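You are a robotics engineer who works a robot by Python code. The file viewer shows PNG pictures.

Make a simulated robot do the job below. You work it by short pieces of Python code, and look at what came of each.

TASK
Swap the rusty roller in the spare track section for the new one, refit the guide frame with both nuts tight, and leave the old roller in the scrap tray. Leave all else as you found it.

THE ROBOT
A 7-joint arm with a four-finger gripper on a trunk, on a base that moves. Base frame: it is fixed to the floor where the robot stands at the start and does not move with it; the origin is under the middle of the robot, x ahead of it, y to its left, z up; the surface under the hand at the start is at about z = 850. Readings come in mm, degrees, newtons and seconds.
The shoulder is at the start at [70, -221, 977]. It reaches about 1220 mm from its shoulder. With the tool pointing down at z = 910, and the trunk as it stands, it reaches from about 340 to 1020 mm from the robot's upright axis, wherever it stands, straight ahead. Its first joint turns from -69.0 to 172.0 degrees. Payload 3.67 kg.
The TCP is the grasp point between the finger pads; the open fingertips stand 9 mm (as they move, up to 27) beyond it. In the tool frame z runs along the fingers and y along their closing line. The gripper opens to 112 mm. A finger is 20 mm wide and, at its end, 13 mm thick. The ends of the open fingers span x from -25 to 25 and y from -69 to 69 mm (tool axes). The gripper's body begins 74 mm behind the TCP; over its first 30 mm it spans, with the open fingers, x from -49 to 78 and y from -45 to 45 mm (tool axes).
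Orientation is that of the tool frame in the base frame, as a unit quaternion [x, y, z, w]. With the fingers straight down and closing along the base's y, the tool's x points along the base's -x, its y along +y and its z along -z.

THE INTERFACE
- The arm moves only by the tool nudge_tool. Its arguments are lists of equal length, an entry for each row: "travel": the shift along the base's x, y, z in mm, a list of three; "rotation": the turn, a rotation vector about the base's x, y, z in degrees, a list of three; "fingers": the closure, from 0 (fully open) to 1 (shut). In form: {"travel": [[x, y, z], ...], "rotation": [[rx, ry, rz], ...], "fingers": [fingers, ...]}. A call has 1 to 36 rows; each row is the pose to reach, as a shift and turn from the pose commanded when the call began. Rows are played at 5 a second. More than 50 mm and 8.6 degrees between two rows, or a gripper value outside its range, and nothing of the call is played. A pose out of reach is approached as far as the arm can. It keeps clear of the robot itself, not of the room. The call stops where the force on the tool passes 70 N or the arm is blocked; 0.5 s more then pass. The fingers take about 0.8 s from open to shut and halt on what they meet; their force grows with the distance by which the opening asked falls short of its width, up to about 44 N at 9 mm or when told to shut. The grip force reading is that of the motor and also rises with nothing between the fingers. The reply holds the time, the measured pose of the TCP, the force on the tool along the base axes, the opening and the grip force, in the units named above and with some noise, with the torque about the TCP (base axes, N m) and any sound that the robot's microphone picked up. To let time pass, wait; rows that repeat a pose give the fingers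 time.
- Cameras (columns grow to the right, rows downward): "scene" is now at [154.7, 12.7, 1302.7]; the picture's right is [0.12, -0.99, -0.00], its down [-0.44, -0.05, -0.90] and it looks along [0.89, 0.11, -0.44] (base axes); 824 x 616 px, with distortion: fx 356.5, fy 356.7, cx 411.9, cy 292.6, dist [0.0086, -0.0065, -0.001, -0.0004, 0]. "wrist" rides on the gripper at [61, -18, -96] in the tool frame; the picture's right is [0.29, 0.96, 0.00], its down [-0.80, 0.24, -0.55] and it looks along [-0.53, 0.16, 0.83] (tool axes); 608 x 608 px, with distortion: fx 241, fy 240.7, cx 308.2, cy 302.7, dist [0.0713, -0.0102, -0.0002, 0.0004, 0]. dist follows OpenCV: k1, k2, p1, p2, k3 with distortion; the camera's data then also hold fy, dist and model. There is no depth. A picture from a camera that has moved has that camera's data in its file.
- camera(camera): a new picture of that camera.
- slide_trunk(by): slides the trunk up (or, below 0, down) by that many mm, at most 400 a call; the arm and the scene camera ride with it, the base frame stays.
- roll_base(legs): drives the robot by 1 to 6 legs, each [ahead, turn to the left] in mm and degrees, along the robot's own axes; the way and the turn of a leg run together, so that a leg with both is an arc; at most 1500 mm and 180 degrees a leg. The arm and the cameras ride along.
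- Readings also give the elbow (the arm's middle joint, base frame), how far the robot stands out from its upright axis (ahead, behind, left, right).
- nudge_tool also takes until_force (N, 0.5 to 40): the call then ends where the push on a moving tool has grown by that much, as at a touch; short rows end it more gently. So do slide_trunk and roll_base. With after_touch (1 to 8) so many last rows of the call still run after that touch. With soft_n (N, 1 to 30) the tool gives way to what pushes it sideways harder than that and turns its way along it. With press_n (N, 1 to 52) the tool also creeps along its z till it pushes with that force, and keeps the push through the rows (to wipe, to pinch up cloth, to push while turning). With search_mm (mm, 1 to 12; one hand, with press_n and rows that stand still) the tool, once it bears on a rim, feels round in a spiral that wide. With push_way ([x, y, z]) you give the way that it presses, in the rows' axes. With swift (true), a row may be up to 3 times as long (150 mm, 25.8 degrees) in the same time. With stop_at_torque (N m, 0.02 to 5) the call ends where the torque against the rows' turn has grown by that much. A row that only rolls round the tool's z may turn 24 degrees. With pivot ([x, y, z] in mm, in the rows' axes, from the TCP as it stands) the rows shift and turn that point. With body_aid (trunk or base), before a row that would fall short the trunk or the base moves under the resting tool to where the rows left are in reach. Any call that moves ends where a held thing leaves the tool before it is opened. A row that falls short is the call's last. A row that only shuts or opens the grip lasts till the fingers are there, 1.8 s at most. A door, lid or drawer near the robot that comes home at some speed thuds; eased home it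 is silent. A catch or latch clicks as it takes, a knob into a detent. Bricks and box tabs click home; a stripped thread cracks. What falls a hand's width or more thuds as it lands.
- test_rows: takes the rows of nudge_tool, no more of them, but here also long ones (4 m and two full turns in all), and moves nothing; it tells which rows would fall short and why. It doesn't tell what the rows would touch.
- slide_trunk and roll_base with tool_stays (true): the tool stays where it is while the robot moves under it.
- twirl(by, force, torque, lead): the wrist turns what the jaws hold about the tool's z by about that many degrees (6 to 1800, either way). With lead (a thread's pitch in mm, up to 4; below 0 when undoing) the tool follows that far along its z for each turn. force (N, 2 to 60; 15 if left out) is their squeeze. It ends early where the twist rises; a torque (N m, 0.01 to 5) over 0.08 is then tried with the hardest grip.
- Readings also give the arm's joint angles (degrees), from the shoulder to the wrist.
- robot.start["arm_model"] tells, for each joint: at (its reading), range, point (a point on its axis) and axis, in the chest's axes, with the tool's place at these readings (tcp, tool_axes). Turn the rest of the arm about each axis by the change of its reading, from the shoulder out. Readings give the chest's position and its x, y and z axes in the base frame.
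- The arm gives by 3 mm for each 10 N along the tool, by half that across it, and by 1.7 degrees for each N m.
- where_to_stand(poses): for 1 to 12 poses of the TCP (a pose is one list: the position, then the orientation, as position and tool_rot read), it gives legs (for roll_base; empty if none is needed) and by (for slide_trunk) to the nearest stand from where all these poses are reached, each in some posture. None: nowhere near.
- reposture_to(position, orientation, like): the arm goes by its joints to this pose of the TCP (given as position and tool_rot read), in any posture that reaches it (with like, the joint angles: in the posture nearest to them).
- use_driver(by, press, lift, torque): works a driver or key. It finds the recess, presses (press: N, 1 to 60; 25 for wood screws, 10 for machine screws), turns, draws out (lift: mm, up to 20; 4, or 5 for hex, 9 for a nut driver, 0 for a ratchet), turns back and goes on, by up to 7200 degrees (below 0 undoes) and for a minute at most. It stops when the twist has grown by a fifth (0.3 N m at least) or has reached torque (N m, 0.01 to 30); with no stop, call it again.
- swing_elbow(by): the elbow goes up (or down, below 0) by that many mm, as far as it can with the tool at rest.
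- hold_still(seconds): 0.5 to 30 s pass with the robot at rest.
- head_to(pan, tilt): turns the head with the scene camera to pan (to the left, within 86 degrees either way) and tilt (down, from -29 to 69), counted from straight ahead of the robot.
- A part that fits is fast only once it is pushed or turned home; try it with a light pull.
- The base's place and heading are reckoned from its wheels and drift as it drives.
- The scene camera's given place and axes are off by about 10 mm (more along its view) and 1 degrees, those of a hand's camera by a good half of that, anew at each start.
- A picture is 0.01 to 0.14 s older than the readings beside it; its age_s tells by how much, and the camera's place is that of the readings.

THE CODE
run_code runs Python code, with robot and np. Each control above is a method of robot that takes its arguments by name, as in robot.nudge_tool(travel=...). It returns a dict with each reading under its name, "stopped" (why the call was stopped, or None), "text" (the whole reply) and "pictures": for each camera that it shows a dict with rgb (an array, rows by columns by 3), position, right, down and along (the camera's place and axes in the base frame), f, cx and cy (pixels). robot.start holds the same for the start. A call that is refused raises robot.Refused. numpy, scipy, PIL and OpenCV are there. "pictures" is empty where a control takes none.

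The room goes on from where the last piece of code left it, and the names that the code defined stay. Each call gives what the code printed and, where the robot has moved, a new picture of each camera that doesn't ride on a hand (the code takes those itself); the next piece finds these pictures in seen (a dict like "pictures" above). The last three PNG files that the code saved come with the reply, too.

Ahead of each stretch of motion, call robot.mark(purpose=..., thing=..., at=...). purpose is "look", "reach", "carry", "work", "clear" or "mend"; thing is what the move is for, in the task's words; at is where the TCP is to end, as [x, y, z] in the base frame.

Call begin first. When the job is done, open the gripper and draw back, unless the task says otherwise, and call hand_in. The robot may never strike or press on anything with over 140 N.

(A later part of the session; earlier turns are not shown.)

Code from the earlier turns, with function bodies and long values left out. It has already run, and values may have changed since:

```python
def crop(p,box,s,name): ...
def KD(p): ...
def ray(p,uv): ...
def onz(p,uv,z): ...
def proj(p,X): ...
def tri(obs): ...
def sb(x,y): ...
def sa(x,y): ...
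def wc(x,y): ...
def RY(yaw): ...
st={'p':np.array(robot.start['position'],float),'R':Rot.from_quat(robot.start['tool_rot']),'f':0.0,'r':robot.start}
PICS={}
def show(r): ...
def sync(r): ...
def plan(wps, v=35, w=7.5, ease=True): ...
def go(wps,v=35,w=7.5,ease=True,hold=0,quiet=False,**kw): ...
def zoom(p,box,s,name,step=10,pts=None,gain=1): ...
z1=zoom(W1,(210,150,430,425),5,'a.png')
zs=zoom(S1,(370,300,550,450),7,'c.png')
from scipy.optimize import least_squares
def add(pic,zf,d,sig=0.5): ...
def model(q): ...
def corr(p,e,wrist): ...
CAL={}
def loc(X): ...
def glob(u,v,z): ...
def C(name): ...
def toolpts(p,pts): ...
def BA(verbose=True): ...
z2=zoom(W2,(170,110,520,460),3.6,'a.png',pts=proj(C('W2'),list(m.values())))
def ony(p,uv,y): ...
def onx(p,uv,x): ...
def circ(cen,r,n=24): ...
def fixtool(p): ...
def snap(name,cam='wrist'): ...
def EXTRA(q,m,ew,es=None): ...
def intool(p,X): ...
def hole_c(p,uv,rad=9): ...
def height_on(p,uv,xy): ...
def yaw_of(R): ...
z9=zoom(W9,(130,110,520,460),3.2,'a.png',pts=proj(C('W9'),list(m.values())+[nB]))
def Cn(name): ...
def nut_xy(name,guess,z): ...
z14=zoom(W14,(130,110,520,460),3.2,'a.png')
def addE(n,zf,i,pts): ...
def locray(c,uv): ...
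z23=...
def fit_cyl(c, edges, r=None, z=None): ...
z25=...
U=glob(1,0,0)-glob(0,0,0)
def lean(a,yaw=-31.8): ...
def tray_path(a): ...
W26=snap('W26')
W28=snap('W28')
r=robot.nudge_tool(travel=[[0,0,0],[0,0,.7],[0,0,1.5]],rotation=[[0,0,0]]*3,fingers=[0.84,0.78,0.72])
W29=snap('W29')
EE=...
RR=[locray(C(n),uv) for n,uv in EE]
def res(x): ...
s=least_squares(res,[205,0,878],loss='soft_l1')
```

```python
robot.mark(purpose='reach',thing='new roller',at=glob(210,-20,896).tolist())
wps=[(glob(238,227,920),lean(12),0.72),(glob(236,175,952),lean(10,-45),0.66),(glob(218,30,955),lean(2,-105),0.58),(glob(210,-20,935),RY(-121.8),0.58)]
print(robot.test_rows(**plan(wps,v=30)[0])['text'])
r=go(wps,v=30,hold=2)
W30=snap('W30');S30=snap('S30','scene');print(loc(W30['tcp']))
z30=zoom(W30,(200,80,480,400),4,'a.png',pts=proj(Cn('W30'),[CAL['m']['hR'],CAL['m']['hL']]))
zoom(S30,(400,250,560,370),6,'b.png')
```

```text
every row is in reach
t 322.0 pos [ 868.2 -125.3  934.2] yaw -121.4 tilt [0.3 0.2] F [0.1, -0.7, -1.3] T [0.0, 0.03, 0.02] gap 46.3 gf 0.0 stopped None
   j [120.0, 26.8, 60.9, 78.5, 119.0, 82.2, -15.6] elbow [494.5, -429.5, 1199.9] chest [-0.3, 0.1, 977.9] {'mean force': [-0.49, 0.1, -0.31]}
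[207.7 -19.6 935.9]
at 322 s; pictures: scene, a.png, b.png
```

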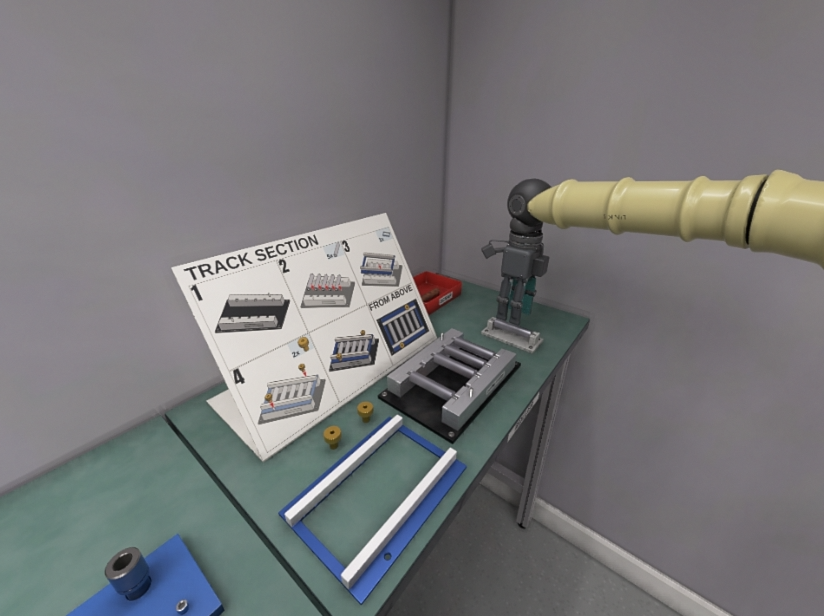

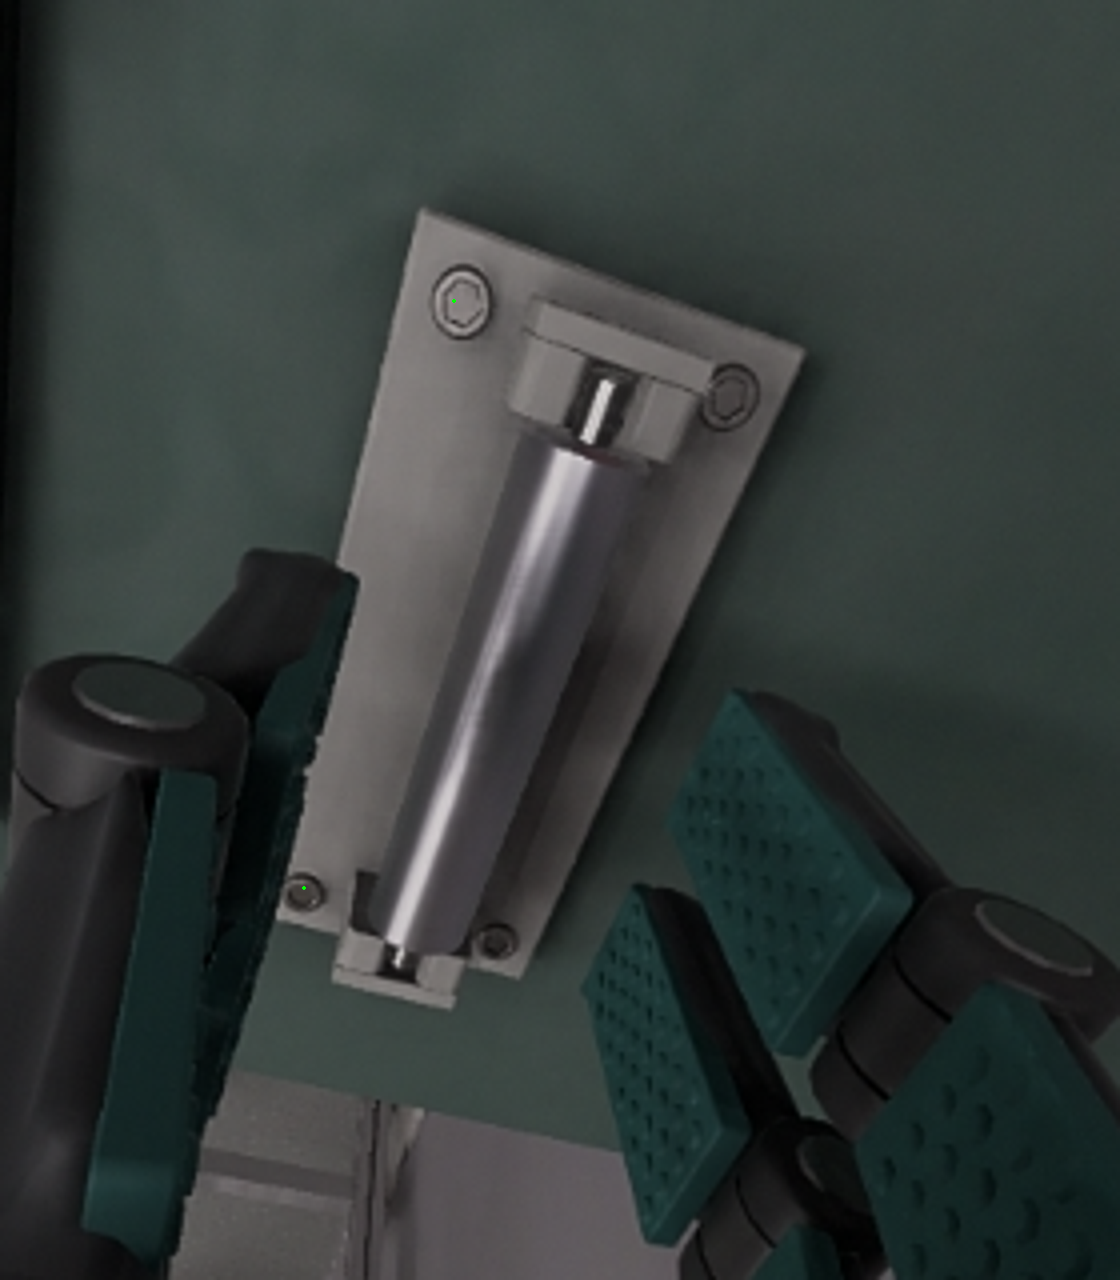

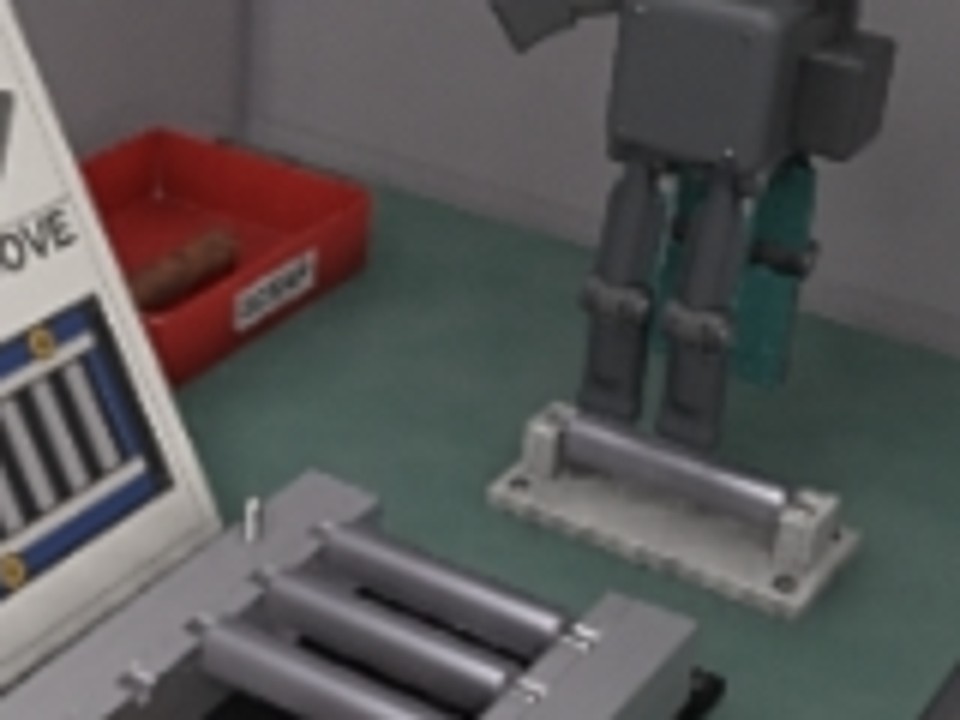

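```python
zs30=lambda x,y:(400+x/6-.5,250+y/6-.5)
c=Cn('W30')
P=[loc(onz(c,z30(*p),858)) for p in [(463,300),(731,398),(303,891),(495,942)]];print(np.array(P),np.mean(P,0))
RR=[locray(c,z30(*p)) for p in [(515,445),(378,900),(646,478),(470,935),(450,660),(570,680)]]+[locray(C('S1'),zs(*p)) for p in [(885,141),(1120,219)]]+[locray(C('W1'),z1(*p)) for p in [(120,1264),(372,1302)]]+[locray(C('W9'),z9(*p)) for p in [(90,745),(75,805)]]
s=least_squares(res,[208,0,877],loss='soft_l1');print(np.round(s.x,3).tolist(),s.fun)
X,e=tri([(c,z30(612,368)),(C('W14'),z14(36,688))]);print('stub end L',loc(X),e)
X,e=tri([(c,z30(537,297)),(Cn('S30'),zs30(527,418))]);print('post corner',loc(X),e)
for z in (874,877,880): print(z,loc(onz(c,z30(585,447),z)),loc(onz(c,z30(420,951),z+9.3)),loc(onz(c,z30(585,461),z+9.3)))
```

```text
[[188.9  32.8 858. ]
 [231.7  32.6 858. ]
 [188.9 -73.9 858. ]
 [231.  -74.7 858. ]] [210.1 -20.8 858. ]
[211.677, -0.025, 870.147] [ 0.2  0.7  0.8 -0.2  0.5  0.7 -1.2 -1.  -0.2 -0.1 -2.6  2.9]
stub end L [209.6  31.5 876.7] [0.5 0.5]
post corner [196.7  36.5 882. ] [0.1 0.1]
874 [210.2  21.9 874. ] [211.3 -63.5 883.3] [209.2  21.3 883.3]
877 [209.7  22.2 877. ] [210.7 -61.3 886.3] [208.6  21.7 886.3]
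880 [209.1  22.5 880. ] [210.1 -59.2 889.3] [208.   22.  889.3]
at 322 s; pictures: none, as the robot has not moved
```

```python
r=go([(glob(210.3,-19.8,912),RY(-121.8),0.68),(glob(210.3,-19.8,896.3),RY(-121.8),0.74)],v=9,until_force=6)
W31=snap('W31');print(loc(W31['tcp']))
if not r['stopped']:
    r=robot.nudge_tool(travel=[[0,0,0]]*3,rotation=[[0,0,0]]*3,fingers=[0.86,1,1]);st['f']=1;st['r']=r;show(r)
W32=snap('W32');print(loc(W32['tcp']))
z32=zoom(W32,(200,80,480,400),4,'a.png',gain=1.2)
```

```text
t 324.4 pos [ 867.2 -126.   896.5] yaw -121.8 tilt [-0.   0.3] F [0.1, 0.0, 0.0] T [0.02, -0.01, 0.0] gap 29.3 gf 0.9 stopped None
   j [118.1, 27.1, 60.0, 79.7, 117.9, 79.7, -14.7] elbow [501.1, -429.1, 1186.4] chest [-0.2, 0.2, 977.9] {}
[209.4 -18.7 896.6]
t 325.6 pos [ 867.6 -126.5  896.7] yaw -122.0 tilt [0.2 0.1] F [3.6, -1.2, 0.2] T [-0.05, -0.06, 0.01] gap 18.7 gf 42.8 stopped None
   j [118.2, 27.1, 59.9, 79.8, 117.7, 79.6, -14.6] elbow [499.9, -431.1, 1187.6] chest [-0.2, -0.0, 977.9] {'mean force': [2.53, -1.15, 0.53]}
[209.  -19.1 896.5]
at 326 s; pictures: scene, a.png
```

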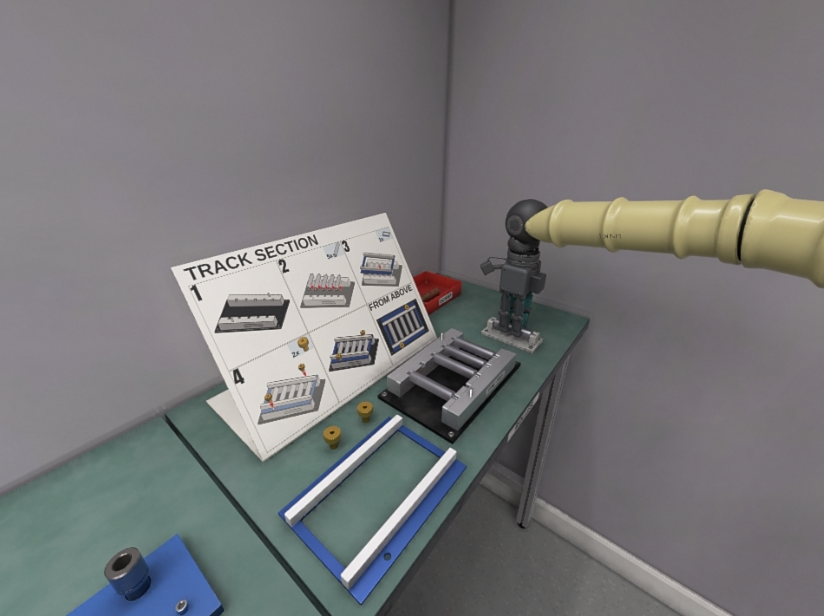

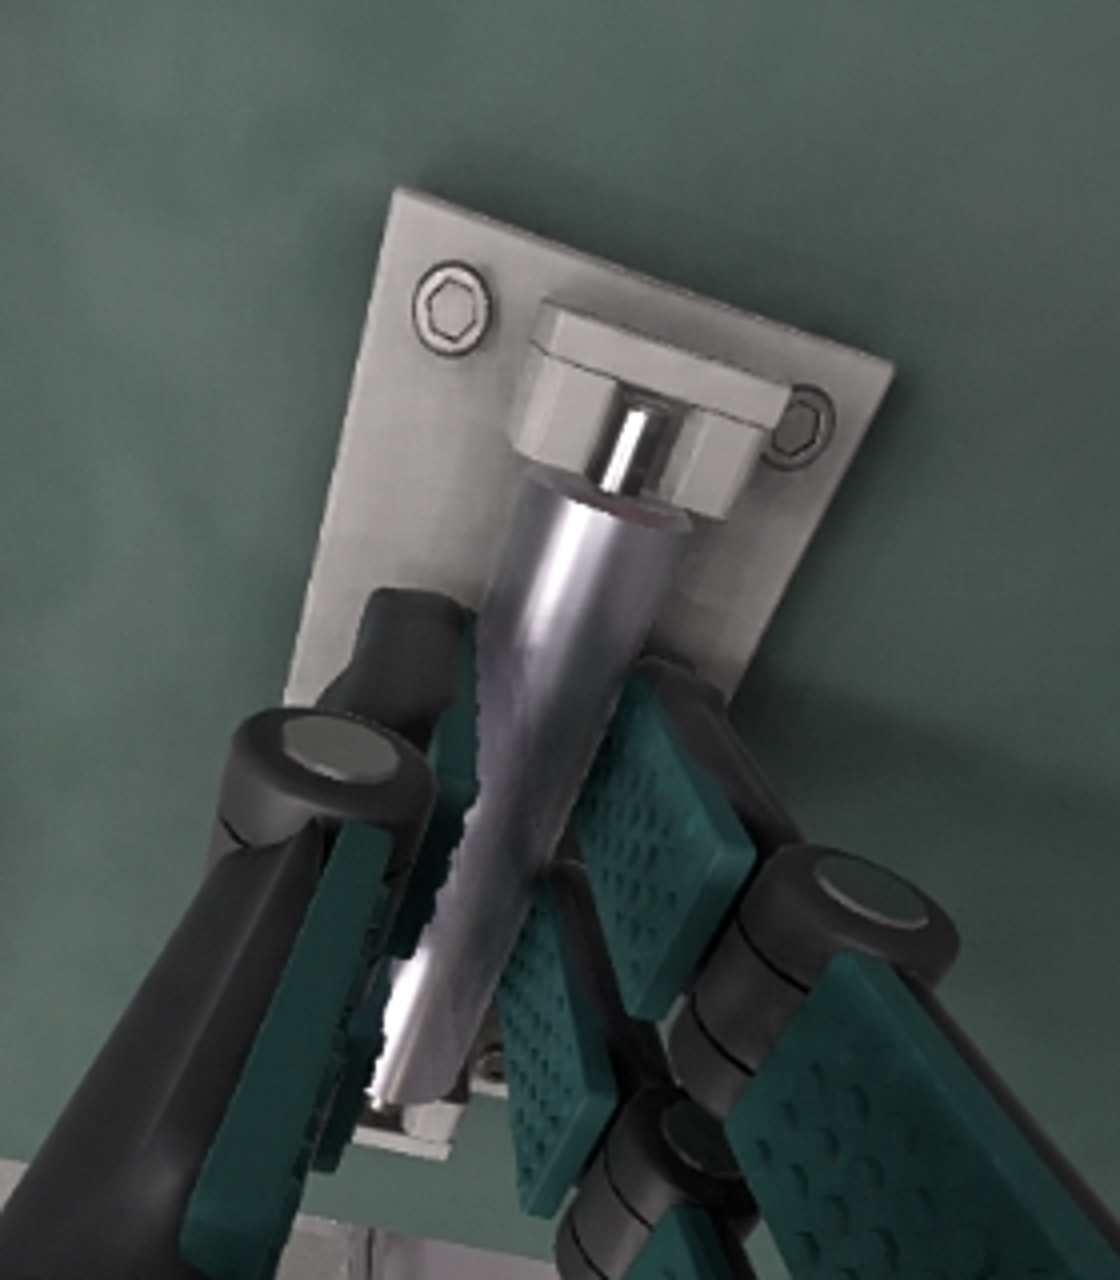

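```python
robot.mark(purpose='carry',thing='new roller',at=glob(-36,-1,905).tolist())
r=go([(glob(210.8,-19.8,915),None,1)],v=7,until_force=12,ease=False)
if not r['stopped']:
    r=go([(glob(205,-19,938),None,1),(glob(150,-15,955),None,1),(glob(0,-2,952),None,1),(glob(-36,-1,935),None,1),(glob(-36.2,-1,920),None,1)],v=26,hold=2)
    W33=snap('W33');print(loc(W33['tcp']))
    z33=zoom(W33,(200,80,480,400),4,'a.png',gain=1.0)
    zoom(W33,(290,150,400,240),10,'b.png');zoom(W26,(290,150,400,240),10,'c.png')
```

```text
t 326.9 pos [ 868.  -126.5  914.7] yaw -121.8 tilt [0.1 0.1] F [-0.2, 0.8, -0.1] T [0.0, -0.05, 0.01] gap 18.7 gf 42.8 stopped None
   j [119.0, 27.0, 60.4, 79.1, 118.4, 80.9, -15.1] elbow [496.2, -427.8, 1192.6] chest [-0.2, 0.1, 977.9] {}
t 330.0 pos [667.5  20.6 918.5] yaw -121.9 tilt [0.2 0.1] F [0.8, 1.8, -0.4] T [0.04, -0.02, 0.0] gap 18.7 gf 42.8 stopped None
   j [127.0, 24.1, 63.2, 105.7, 120.7, 73.2, 10.9] elbow [469.2, -404.2, 1256.8] chest [-0.5, 0.2, 977.9] {'mean force': [0.32, 0.78, -0.76]}
[-37.9  -0.8 918.6]
at 330 s; pictures: scene, a.png, b.png, c.png
```

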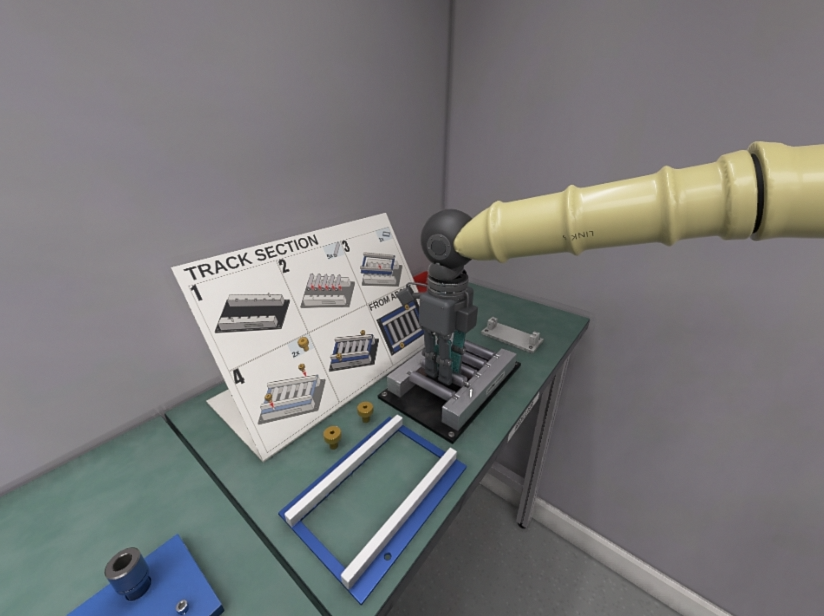

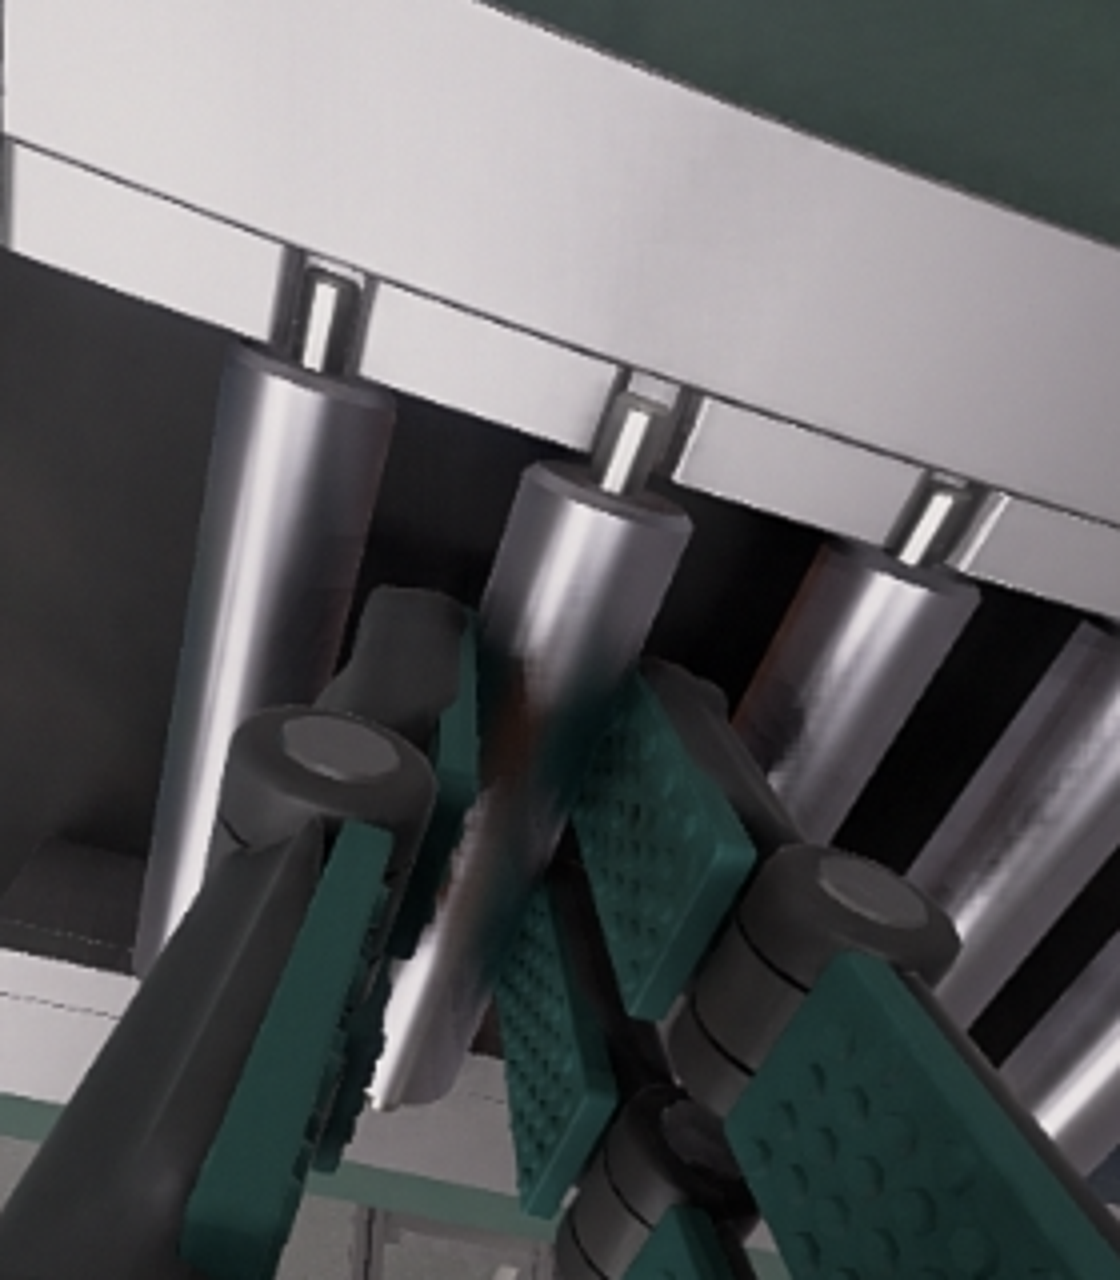

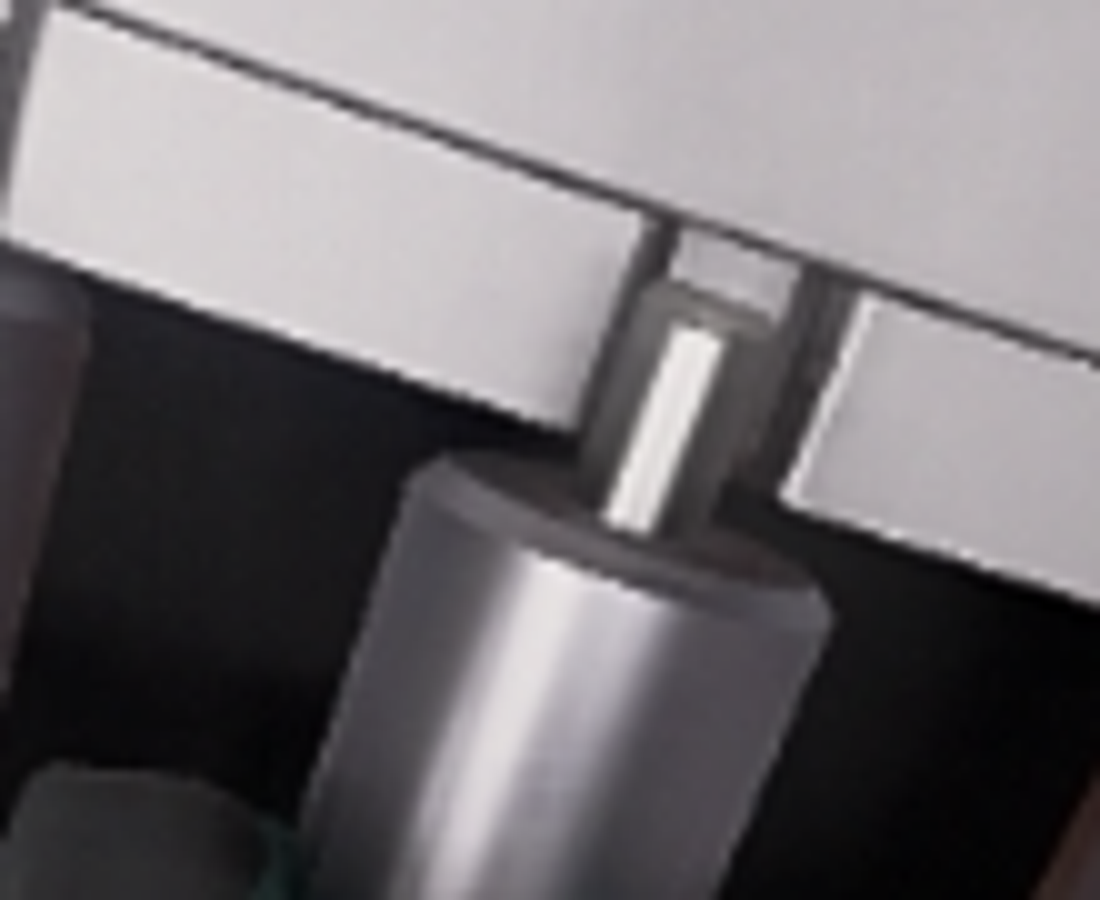

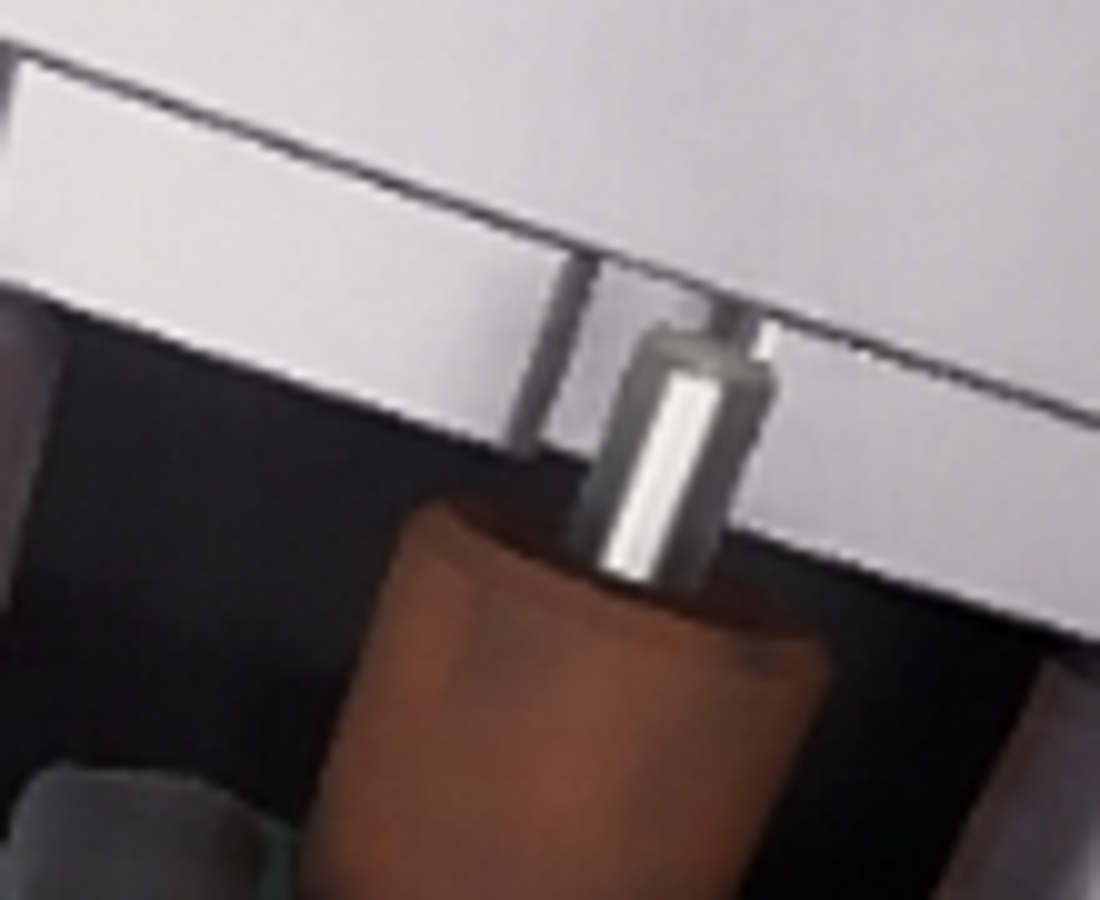

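```python
f25=[(228,260),(337,296),(600,394),(702,430),(936,504),(1030,536),(214,368),(572,485),(668,517),(982,616)]
f33=[(285,246),(381,281),(617,364),(712,398),(924,468),(1010,497),(268,338),(589,452),(680,483),(969,570)]
A=np.array([loc(onz(Cn('W25'),z25(*p),890)) for p in f25]);B=np.array([loc(onz(Cn('W33'),z33(*p),890)) for p in f33])
print(np.c_[A[:,:2],B[:,:2]],(B-A).mean(0))
zE=lambda x,y:(290+x/10-.5,150+y/10-.5)
for n,ps in [('W26',[(712,355),(405,520),(830,665)]),('W33',[(713,305),(407,478),(832,615)])]:
    c=Cn(n);o=[]
    for p in ps:
        X=onz(c,zE(*p),PICS[n]['tcp'][2]-20);o.append(np.r_[intool(PICS[n],X),loc(X)])
    print(n,np.array(o))
for n,p in [('W25',z25(643,412)),('W33',z33(283*0+333,272)),('W33',z33(948,485))]: print(n,loc(onz(Cn(n),p,885)))
```

```text
[[-78.2  53.1 -76.3  52.2]
 [-68.5  53.4 -66.5  52.3]
 [-42.9  53.  -40.9  52.4]
 [-32.4  52.9 -29.9  52.3]
 [ -7.4  53.1  -4.6  52.3]
 [  3.1  53.    6.1  52.1]
 [-78.1  44.6 -76.5  44.2]
 [-42.6  45.  -40.6  43.9]
 [-32.2  44.9 -29.6  43.7]
 [  3.4  44.8   6.5  44.1]] [ 2.4 -0.8  0. ]
W26 [[ 49.5  -0.   20.3 -36.8  52.3 908.4]
 [ 40.3  -9.8  20.3 -46.6  43.1 908.4]
 [ 40.    9.7  20.2 -27.1  42.7 908.4]]
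W33 [[ 51.2  -0.7  20.2 -38.5  50.5 898.6]
 [ 41.9 -10.2  20.2 -48.   41.2 898.6]
 [ 41.9   8.9  20.2 -28.9  41.2 898.6]]
W25 [-37.4  52.5 885. ]
W33 [-71.7  51.4 885. ]
W33 [  1.5  51.2 885. ]
at 330 s; pictures: none, as the robot has not moved
```

```python
r=go([(glob(-36.2+2.8,-1+0.8,916.5),None,1)],v=3,until_force=4,hold=1)
W34=snap('W34');print(loc(W34['tcp']))
z34=zoom(W34,(200,80,480,400),4,'a.png',gain=1.0)
zoom(W34,(290,150,400,240),10,'b.png')
```

```text
t 331.0 pos [670.4  18.5 916.1] yaw -121.9 tilt [0.1 0.1] F [-0.4, -0.7, -0.9] T [0.0, -0.01, 0.0] gap 18.7 gf 42.8 stopped None
   j [126.8, 24.0, 63.1, 105.3, 120.6, 73.3, 10.6] elbow [469.1, -403.6, 1257.5] chest [-0.5, 0.2, 977.9] {}
[-36.    0.3 916.7]
at 331 s; pictures: scene, a.png, b.png
```

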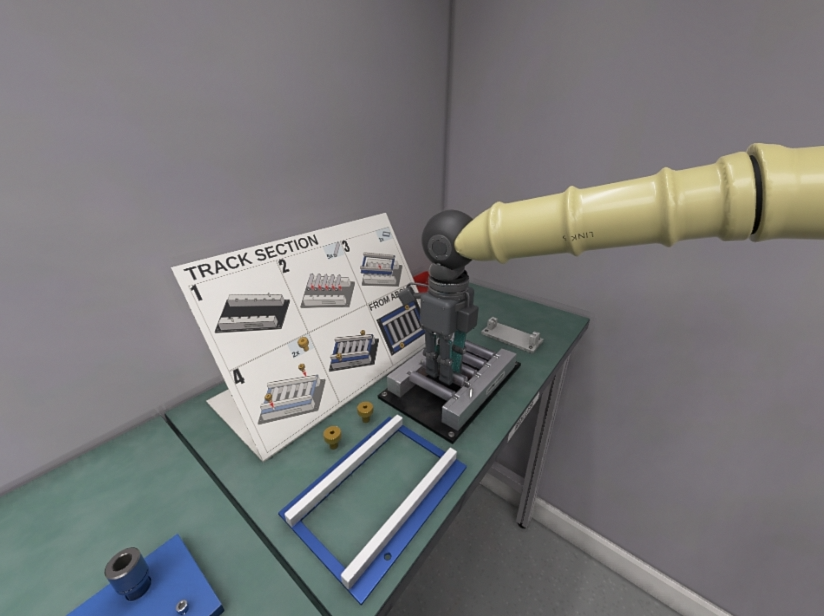

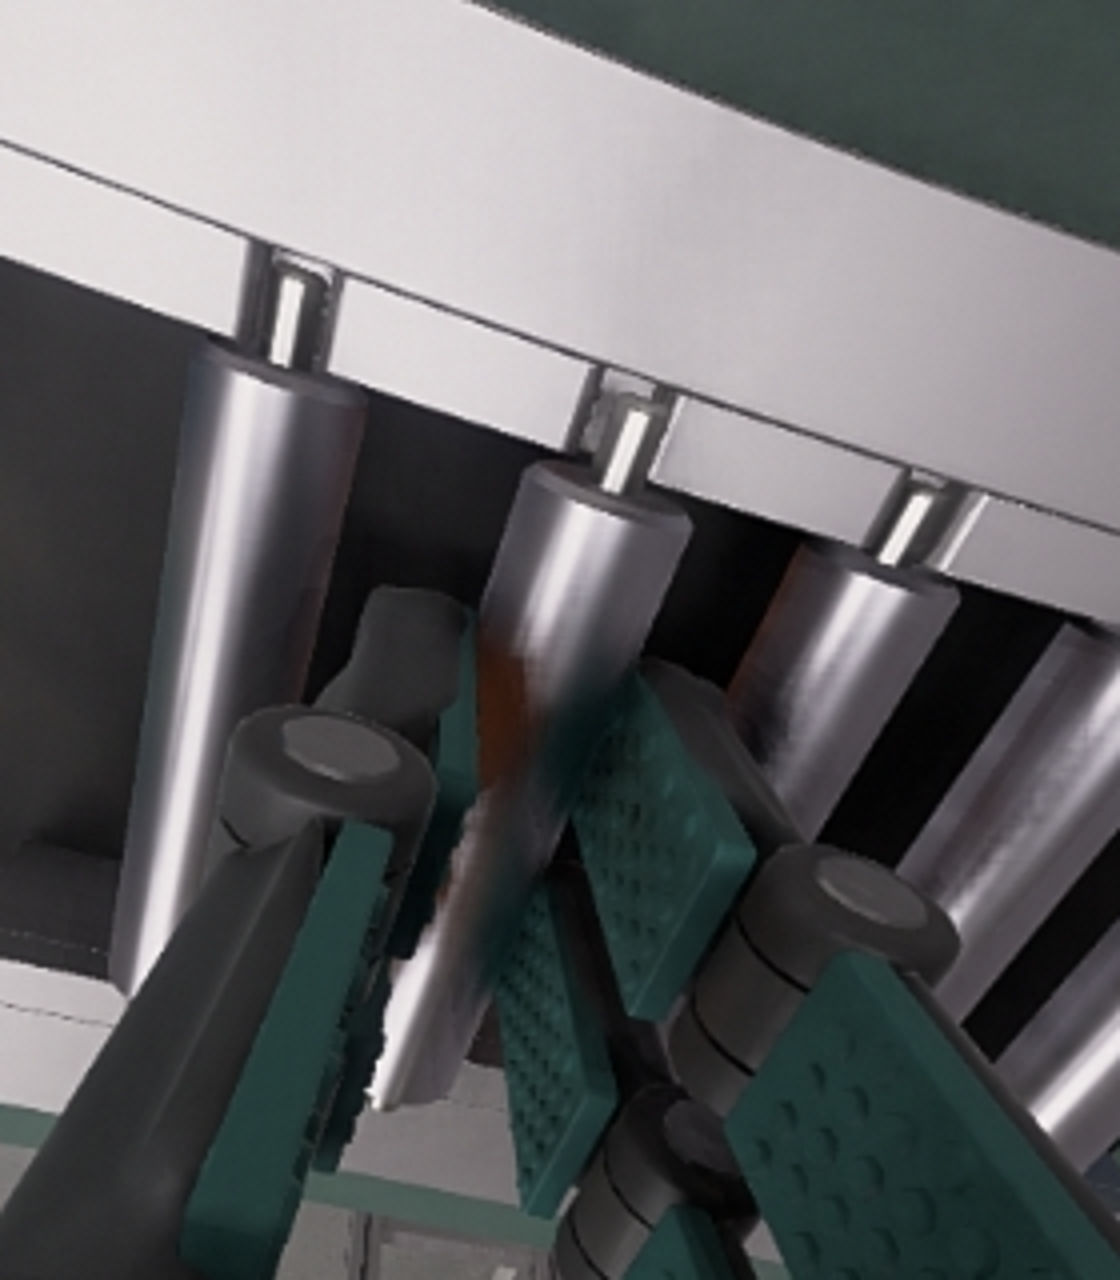

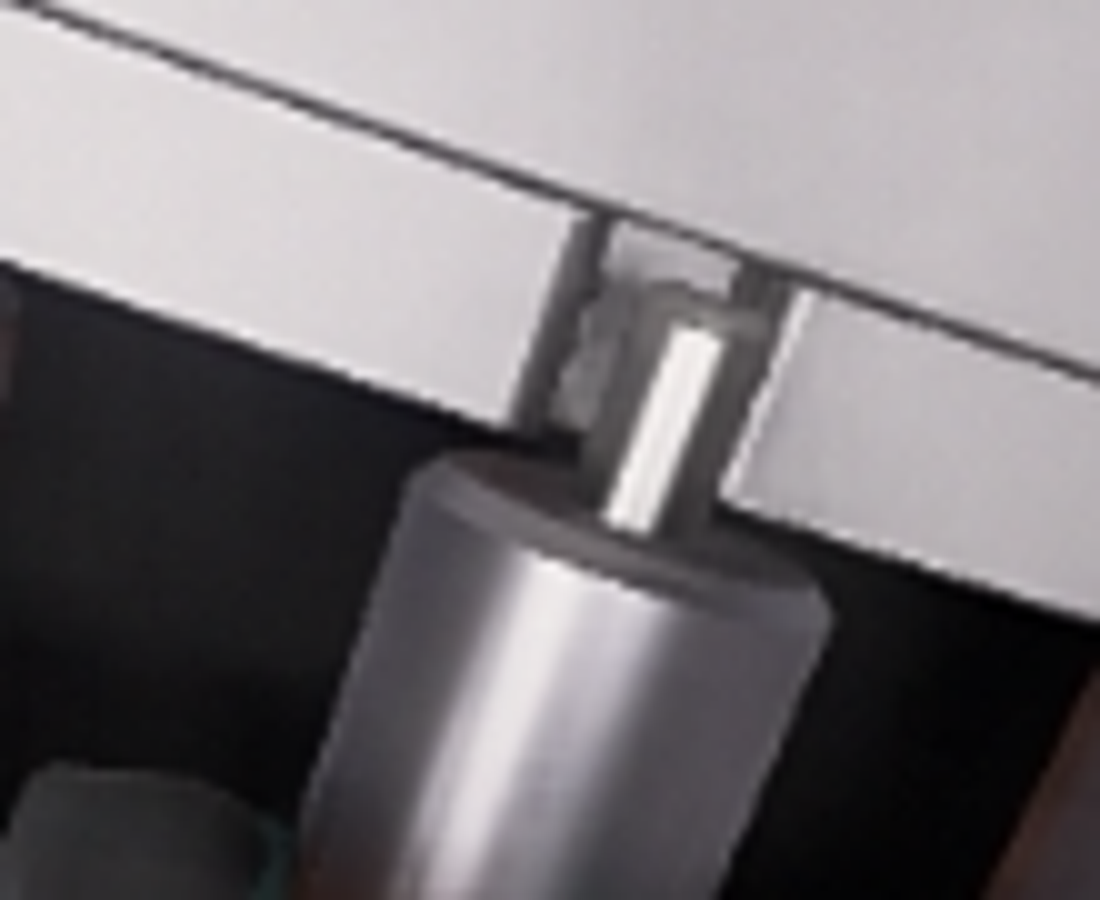

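```python
c=Cn('W34')
S=np.array([loc(onz(c,zE(*p),890)) for p in [(582,207),(815,280),(506,427),(728,502)]]);T=loc(onz(c,zE(713,305),W34['tcp'][2]-20))
print(S,S.mean(0),T)
du=S[:,0].mean()-T[0];dv=(S[:2,1].mean()-1.0)-T[1];print(du,dv)
if abs(du)<1.5 and abs(dv)<1.5:
    l=loc(st['p'])
    r=go([(glob(l[0]+du,l[1]+dv,912),None,1),(glob(l[0]+du,l[1]+dv,901.5),None,1)],v=2.5,until_force=6,ease=False)
    W35=snap('W35');print(loc(W35['tcp']))
    z35=zoom(W35,(200,80,480,400),4,'a.png',gain=1.0)
```

```text
[[-41.7  52.9 890. ]
 [-31.4  53.2 890. ]
 [-41.8  44.4 890. ]
 [-31.3  44.3 890. ]] [-36.6  48.7 890. ] [-36.5  51.5 896.7]
-0.017541188300974397 0.5069037912187184
t: 332.9
position: [670.4, 18.9, 908.8]
tool_rot: [0.874, 0.486, 0.002, -0.001]
force: [-1.4, 0.6, 1.9]
wrist_torque: [-0.03, 0.07, 0.01]
finger_gap: 18.7
grasp_force: 42.5
joint angles: [126.4, 23.9, 62.8, 105.5, 120.2, 72.7, 10.8]
elbow: [471.9, -403.7, 1251.8]
joints allow a turn about the tool's z of: [190.0, -190.0]
trunk travel left (down, up): [-425.0, 415.0]
robot x, y, heading: [-1.1, -1.7, 0.3]
stands out: [727.0, 280.0, 300.0, 490.0]
chest position: [-0.5, 0.3, 977.9]
chest axes: [[1.0, 0.0, -0.0001], [0.0, 1.0, 0.0002], [0.0001, -0.0002, 1.0]]
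head pan, tilt: [7.1, 26.3]
stopped in row 7: the force on the tool changed by as much as was asked; the commanded pose now lies on the row's line, as far along as the tool got
t 332.9 pos [670.4  18.9 908.8] yaw -121.8 tilt [0.1 0.2] F [-1.4, 0.6, 1.9] T [-0.03, 0.07, 0.01] gap 18.7 gf 42.5 stopped stopped in row 7: the force on the tool changed by as much as was asked; the commanded pose now lies on the row's line, as far along as the tool got
   j [126.4, 23.9, 62.8, 105.5, 120.2, 72.7, 10.8] elbow [471.9, -403.7, 1251.8] chest [-0.5, 0.3, 977.9] {}
[-35.5   1.6 908.5]
at 333 s; pictures: scene, a.png
```

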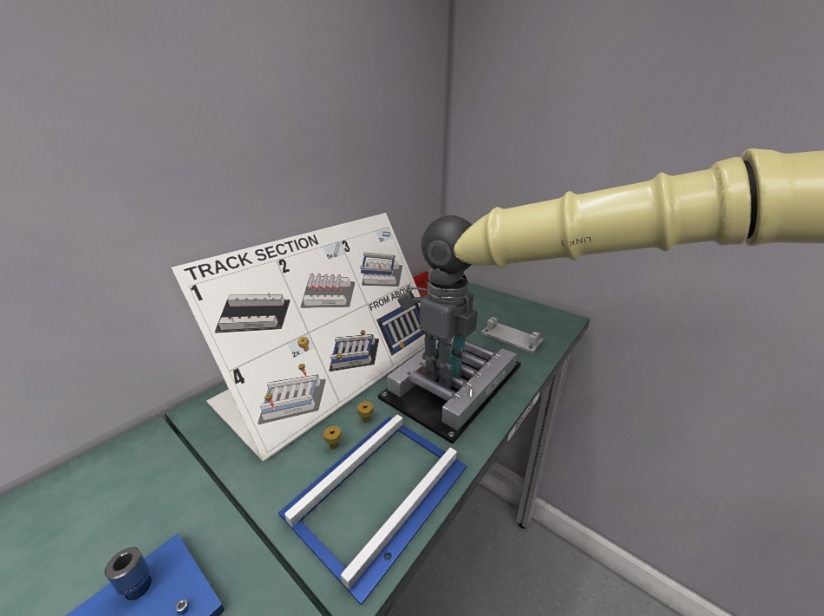

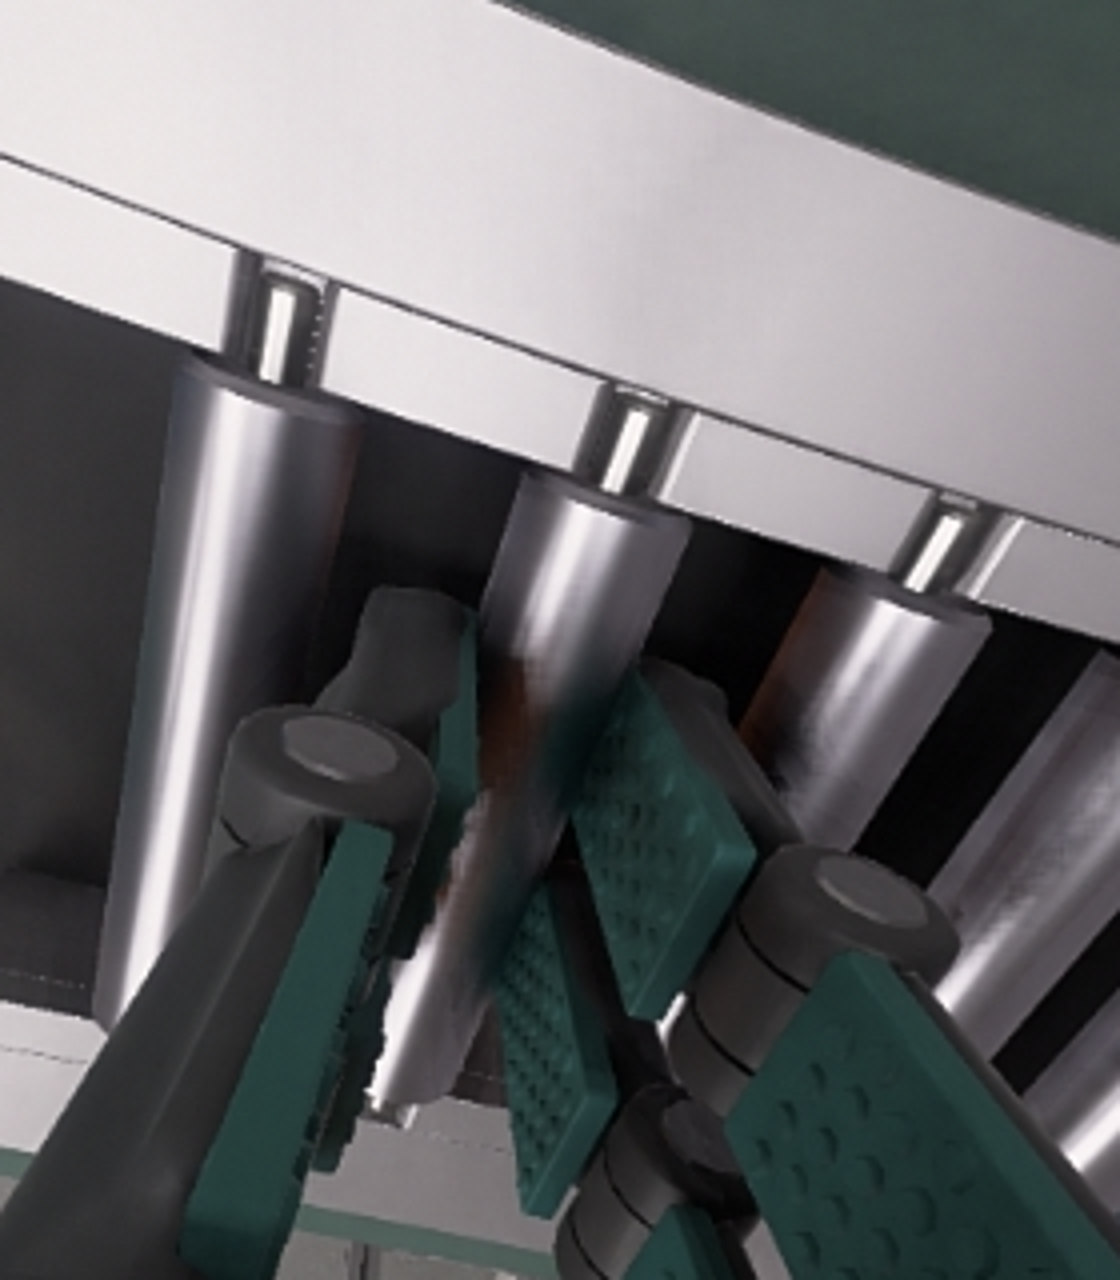

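```python
l=loc(st['p']);print(l)
robot.mark(purpose='clear',thing='new roller',at=glob(-36,0,945).tolist())
d=(-0.5*U+[0,0,-0.7]).tolist()
r=robot.nudge_tool(travel=[d]*3,rotation=[[0,0,0]]*3,fingers=[0.86,0.79,0.79]);st['f']=0.79;st['r']=r;show(r);st['p']=st['p']+d
W36=snap('W36');z36=zoom(W36,(200,80,480,400),3,'b.png')
l=loc(st['p'])
r=go([(glob(l[0],l[1],928),None,0.79),(glob(-42,-2,950),RY(-119),0.6)],v=14,hold=1)
W37=snap('W37');S37=snap('S37','scene');print(loc(W37['tcp']))
z37=zoom(W37,(180,60,520,400),3.6,'a.png')
zoom(S37,(380,335,525,435),8,'c.png',gain=1.2)
```

```text
[-34.9  -0.2 908.8]
t 333.9 pos [670.9  19.4 908.3] yaw -121.8 tilt [-0.   0.3] F [0.0, 1.1, -0.5] T [0.01, -0.03, 0.02] gap 22.8 gf 0.0 stopped None
   j [126.2, 23.9, 62.8, 105.4, 120.3, 72.7, 10.7] elbow [471.3, -402.6, 1256.0] chest [-0.4, 0.2, 977.9] {'mean force': [-0.65, 0.16, 0.08]}
t 335.2 pos [666.8  22.4 950.4] yaw -119.2 tilt [0. 0.] F [0.1, 0.6, 0.7] T [0.01, -0.01, 0.02] gap 44.9 gf 0.1 stopped None
   j [128.4, 24.1, 65.0, 104.2, 122.6, 76.2, 7.4] elbow [462.4, -400.5, 1268.8] chest [-0.3, 0.2, 977.9] {}
[-41.2   1.8 951.5]
at 335 s; pictures: scene, b.png, a.png, c.png
```

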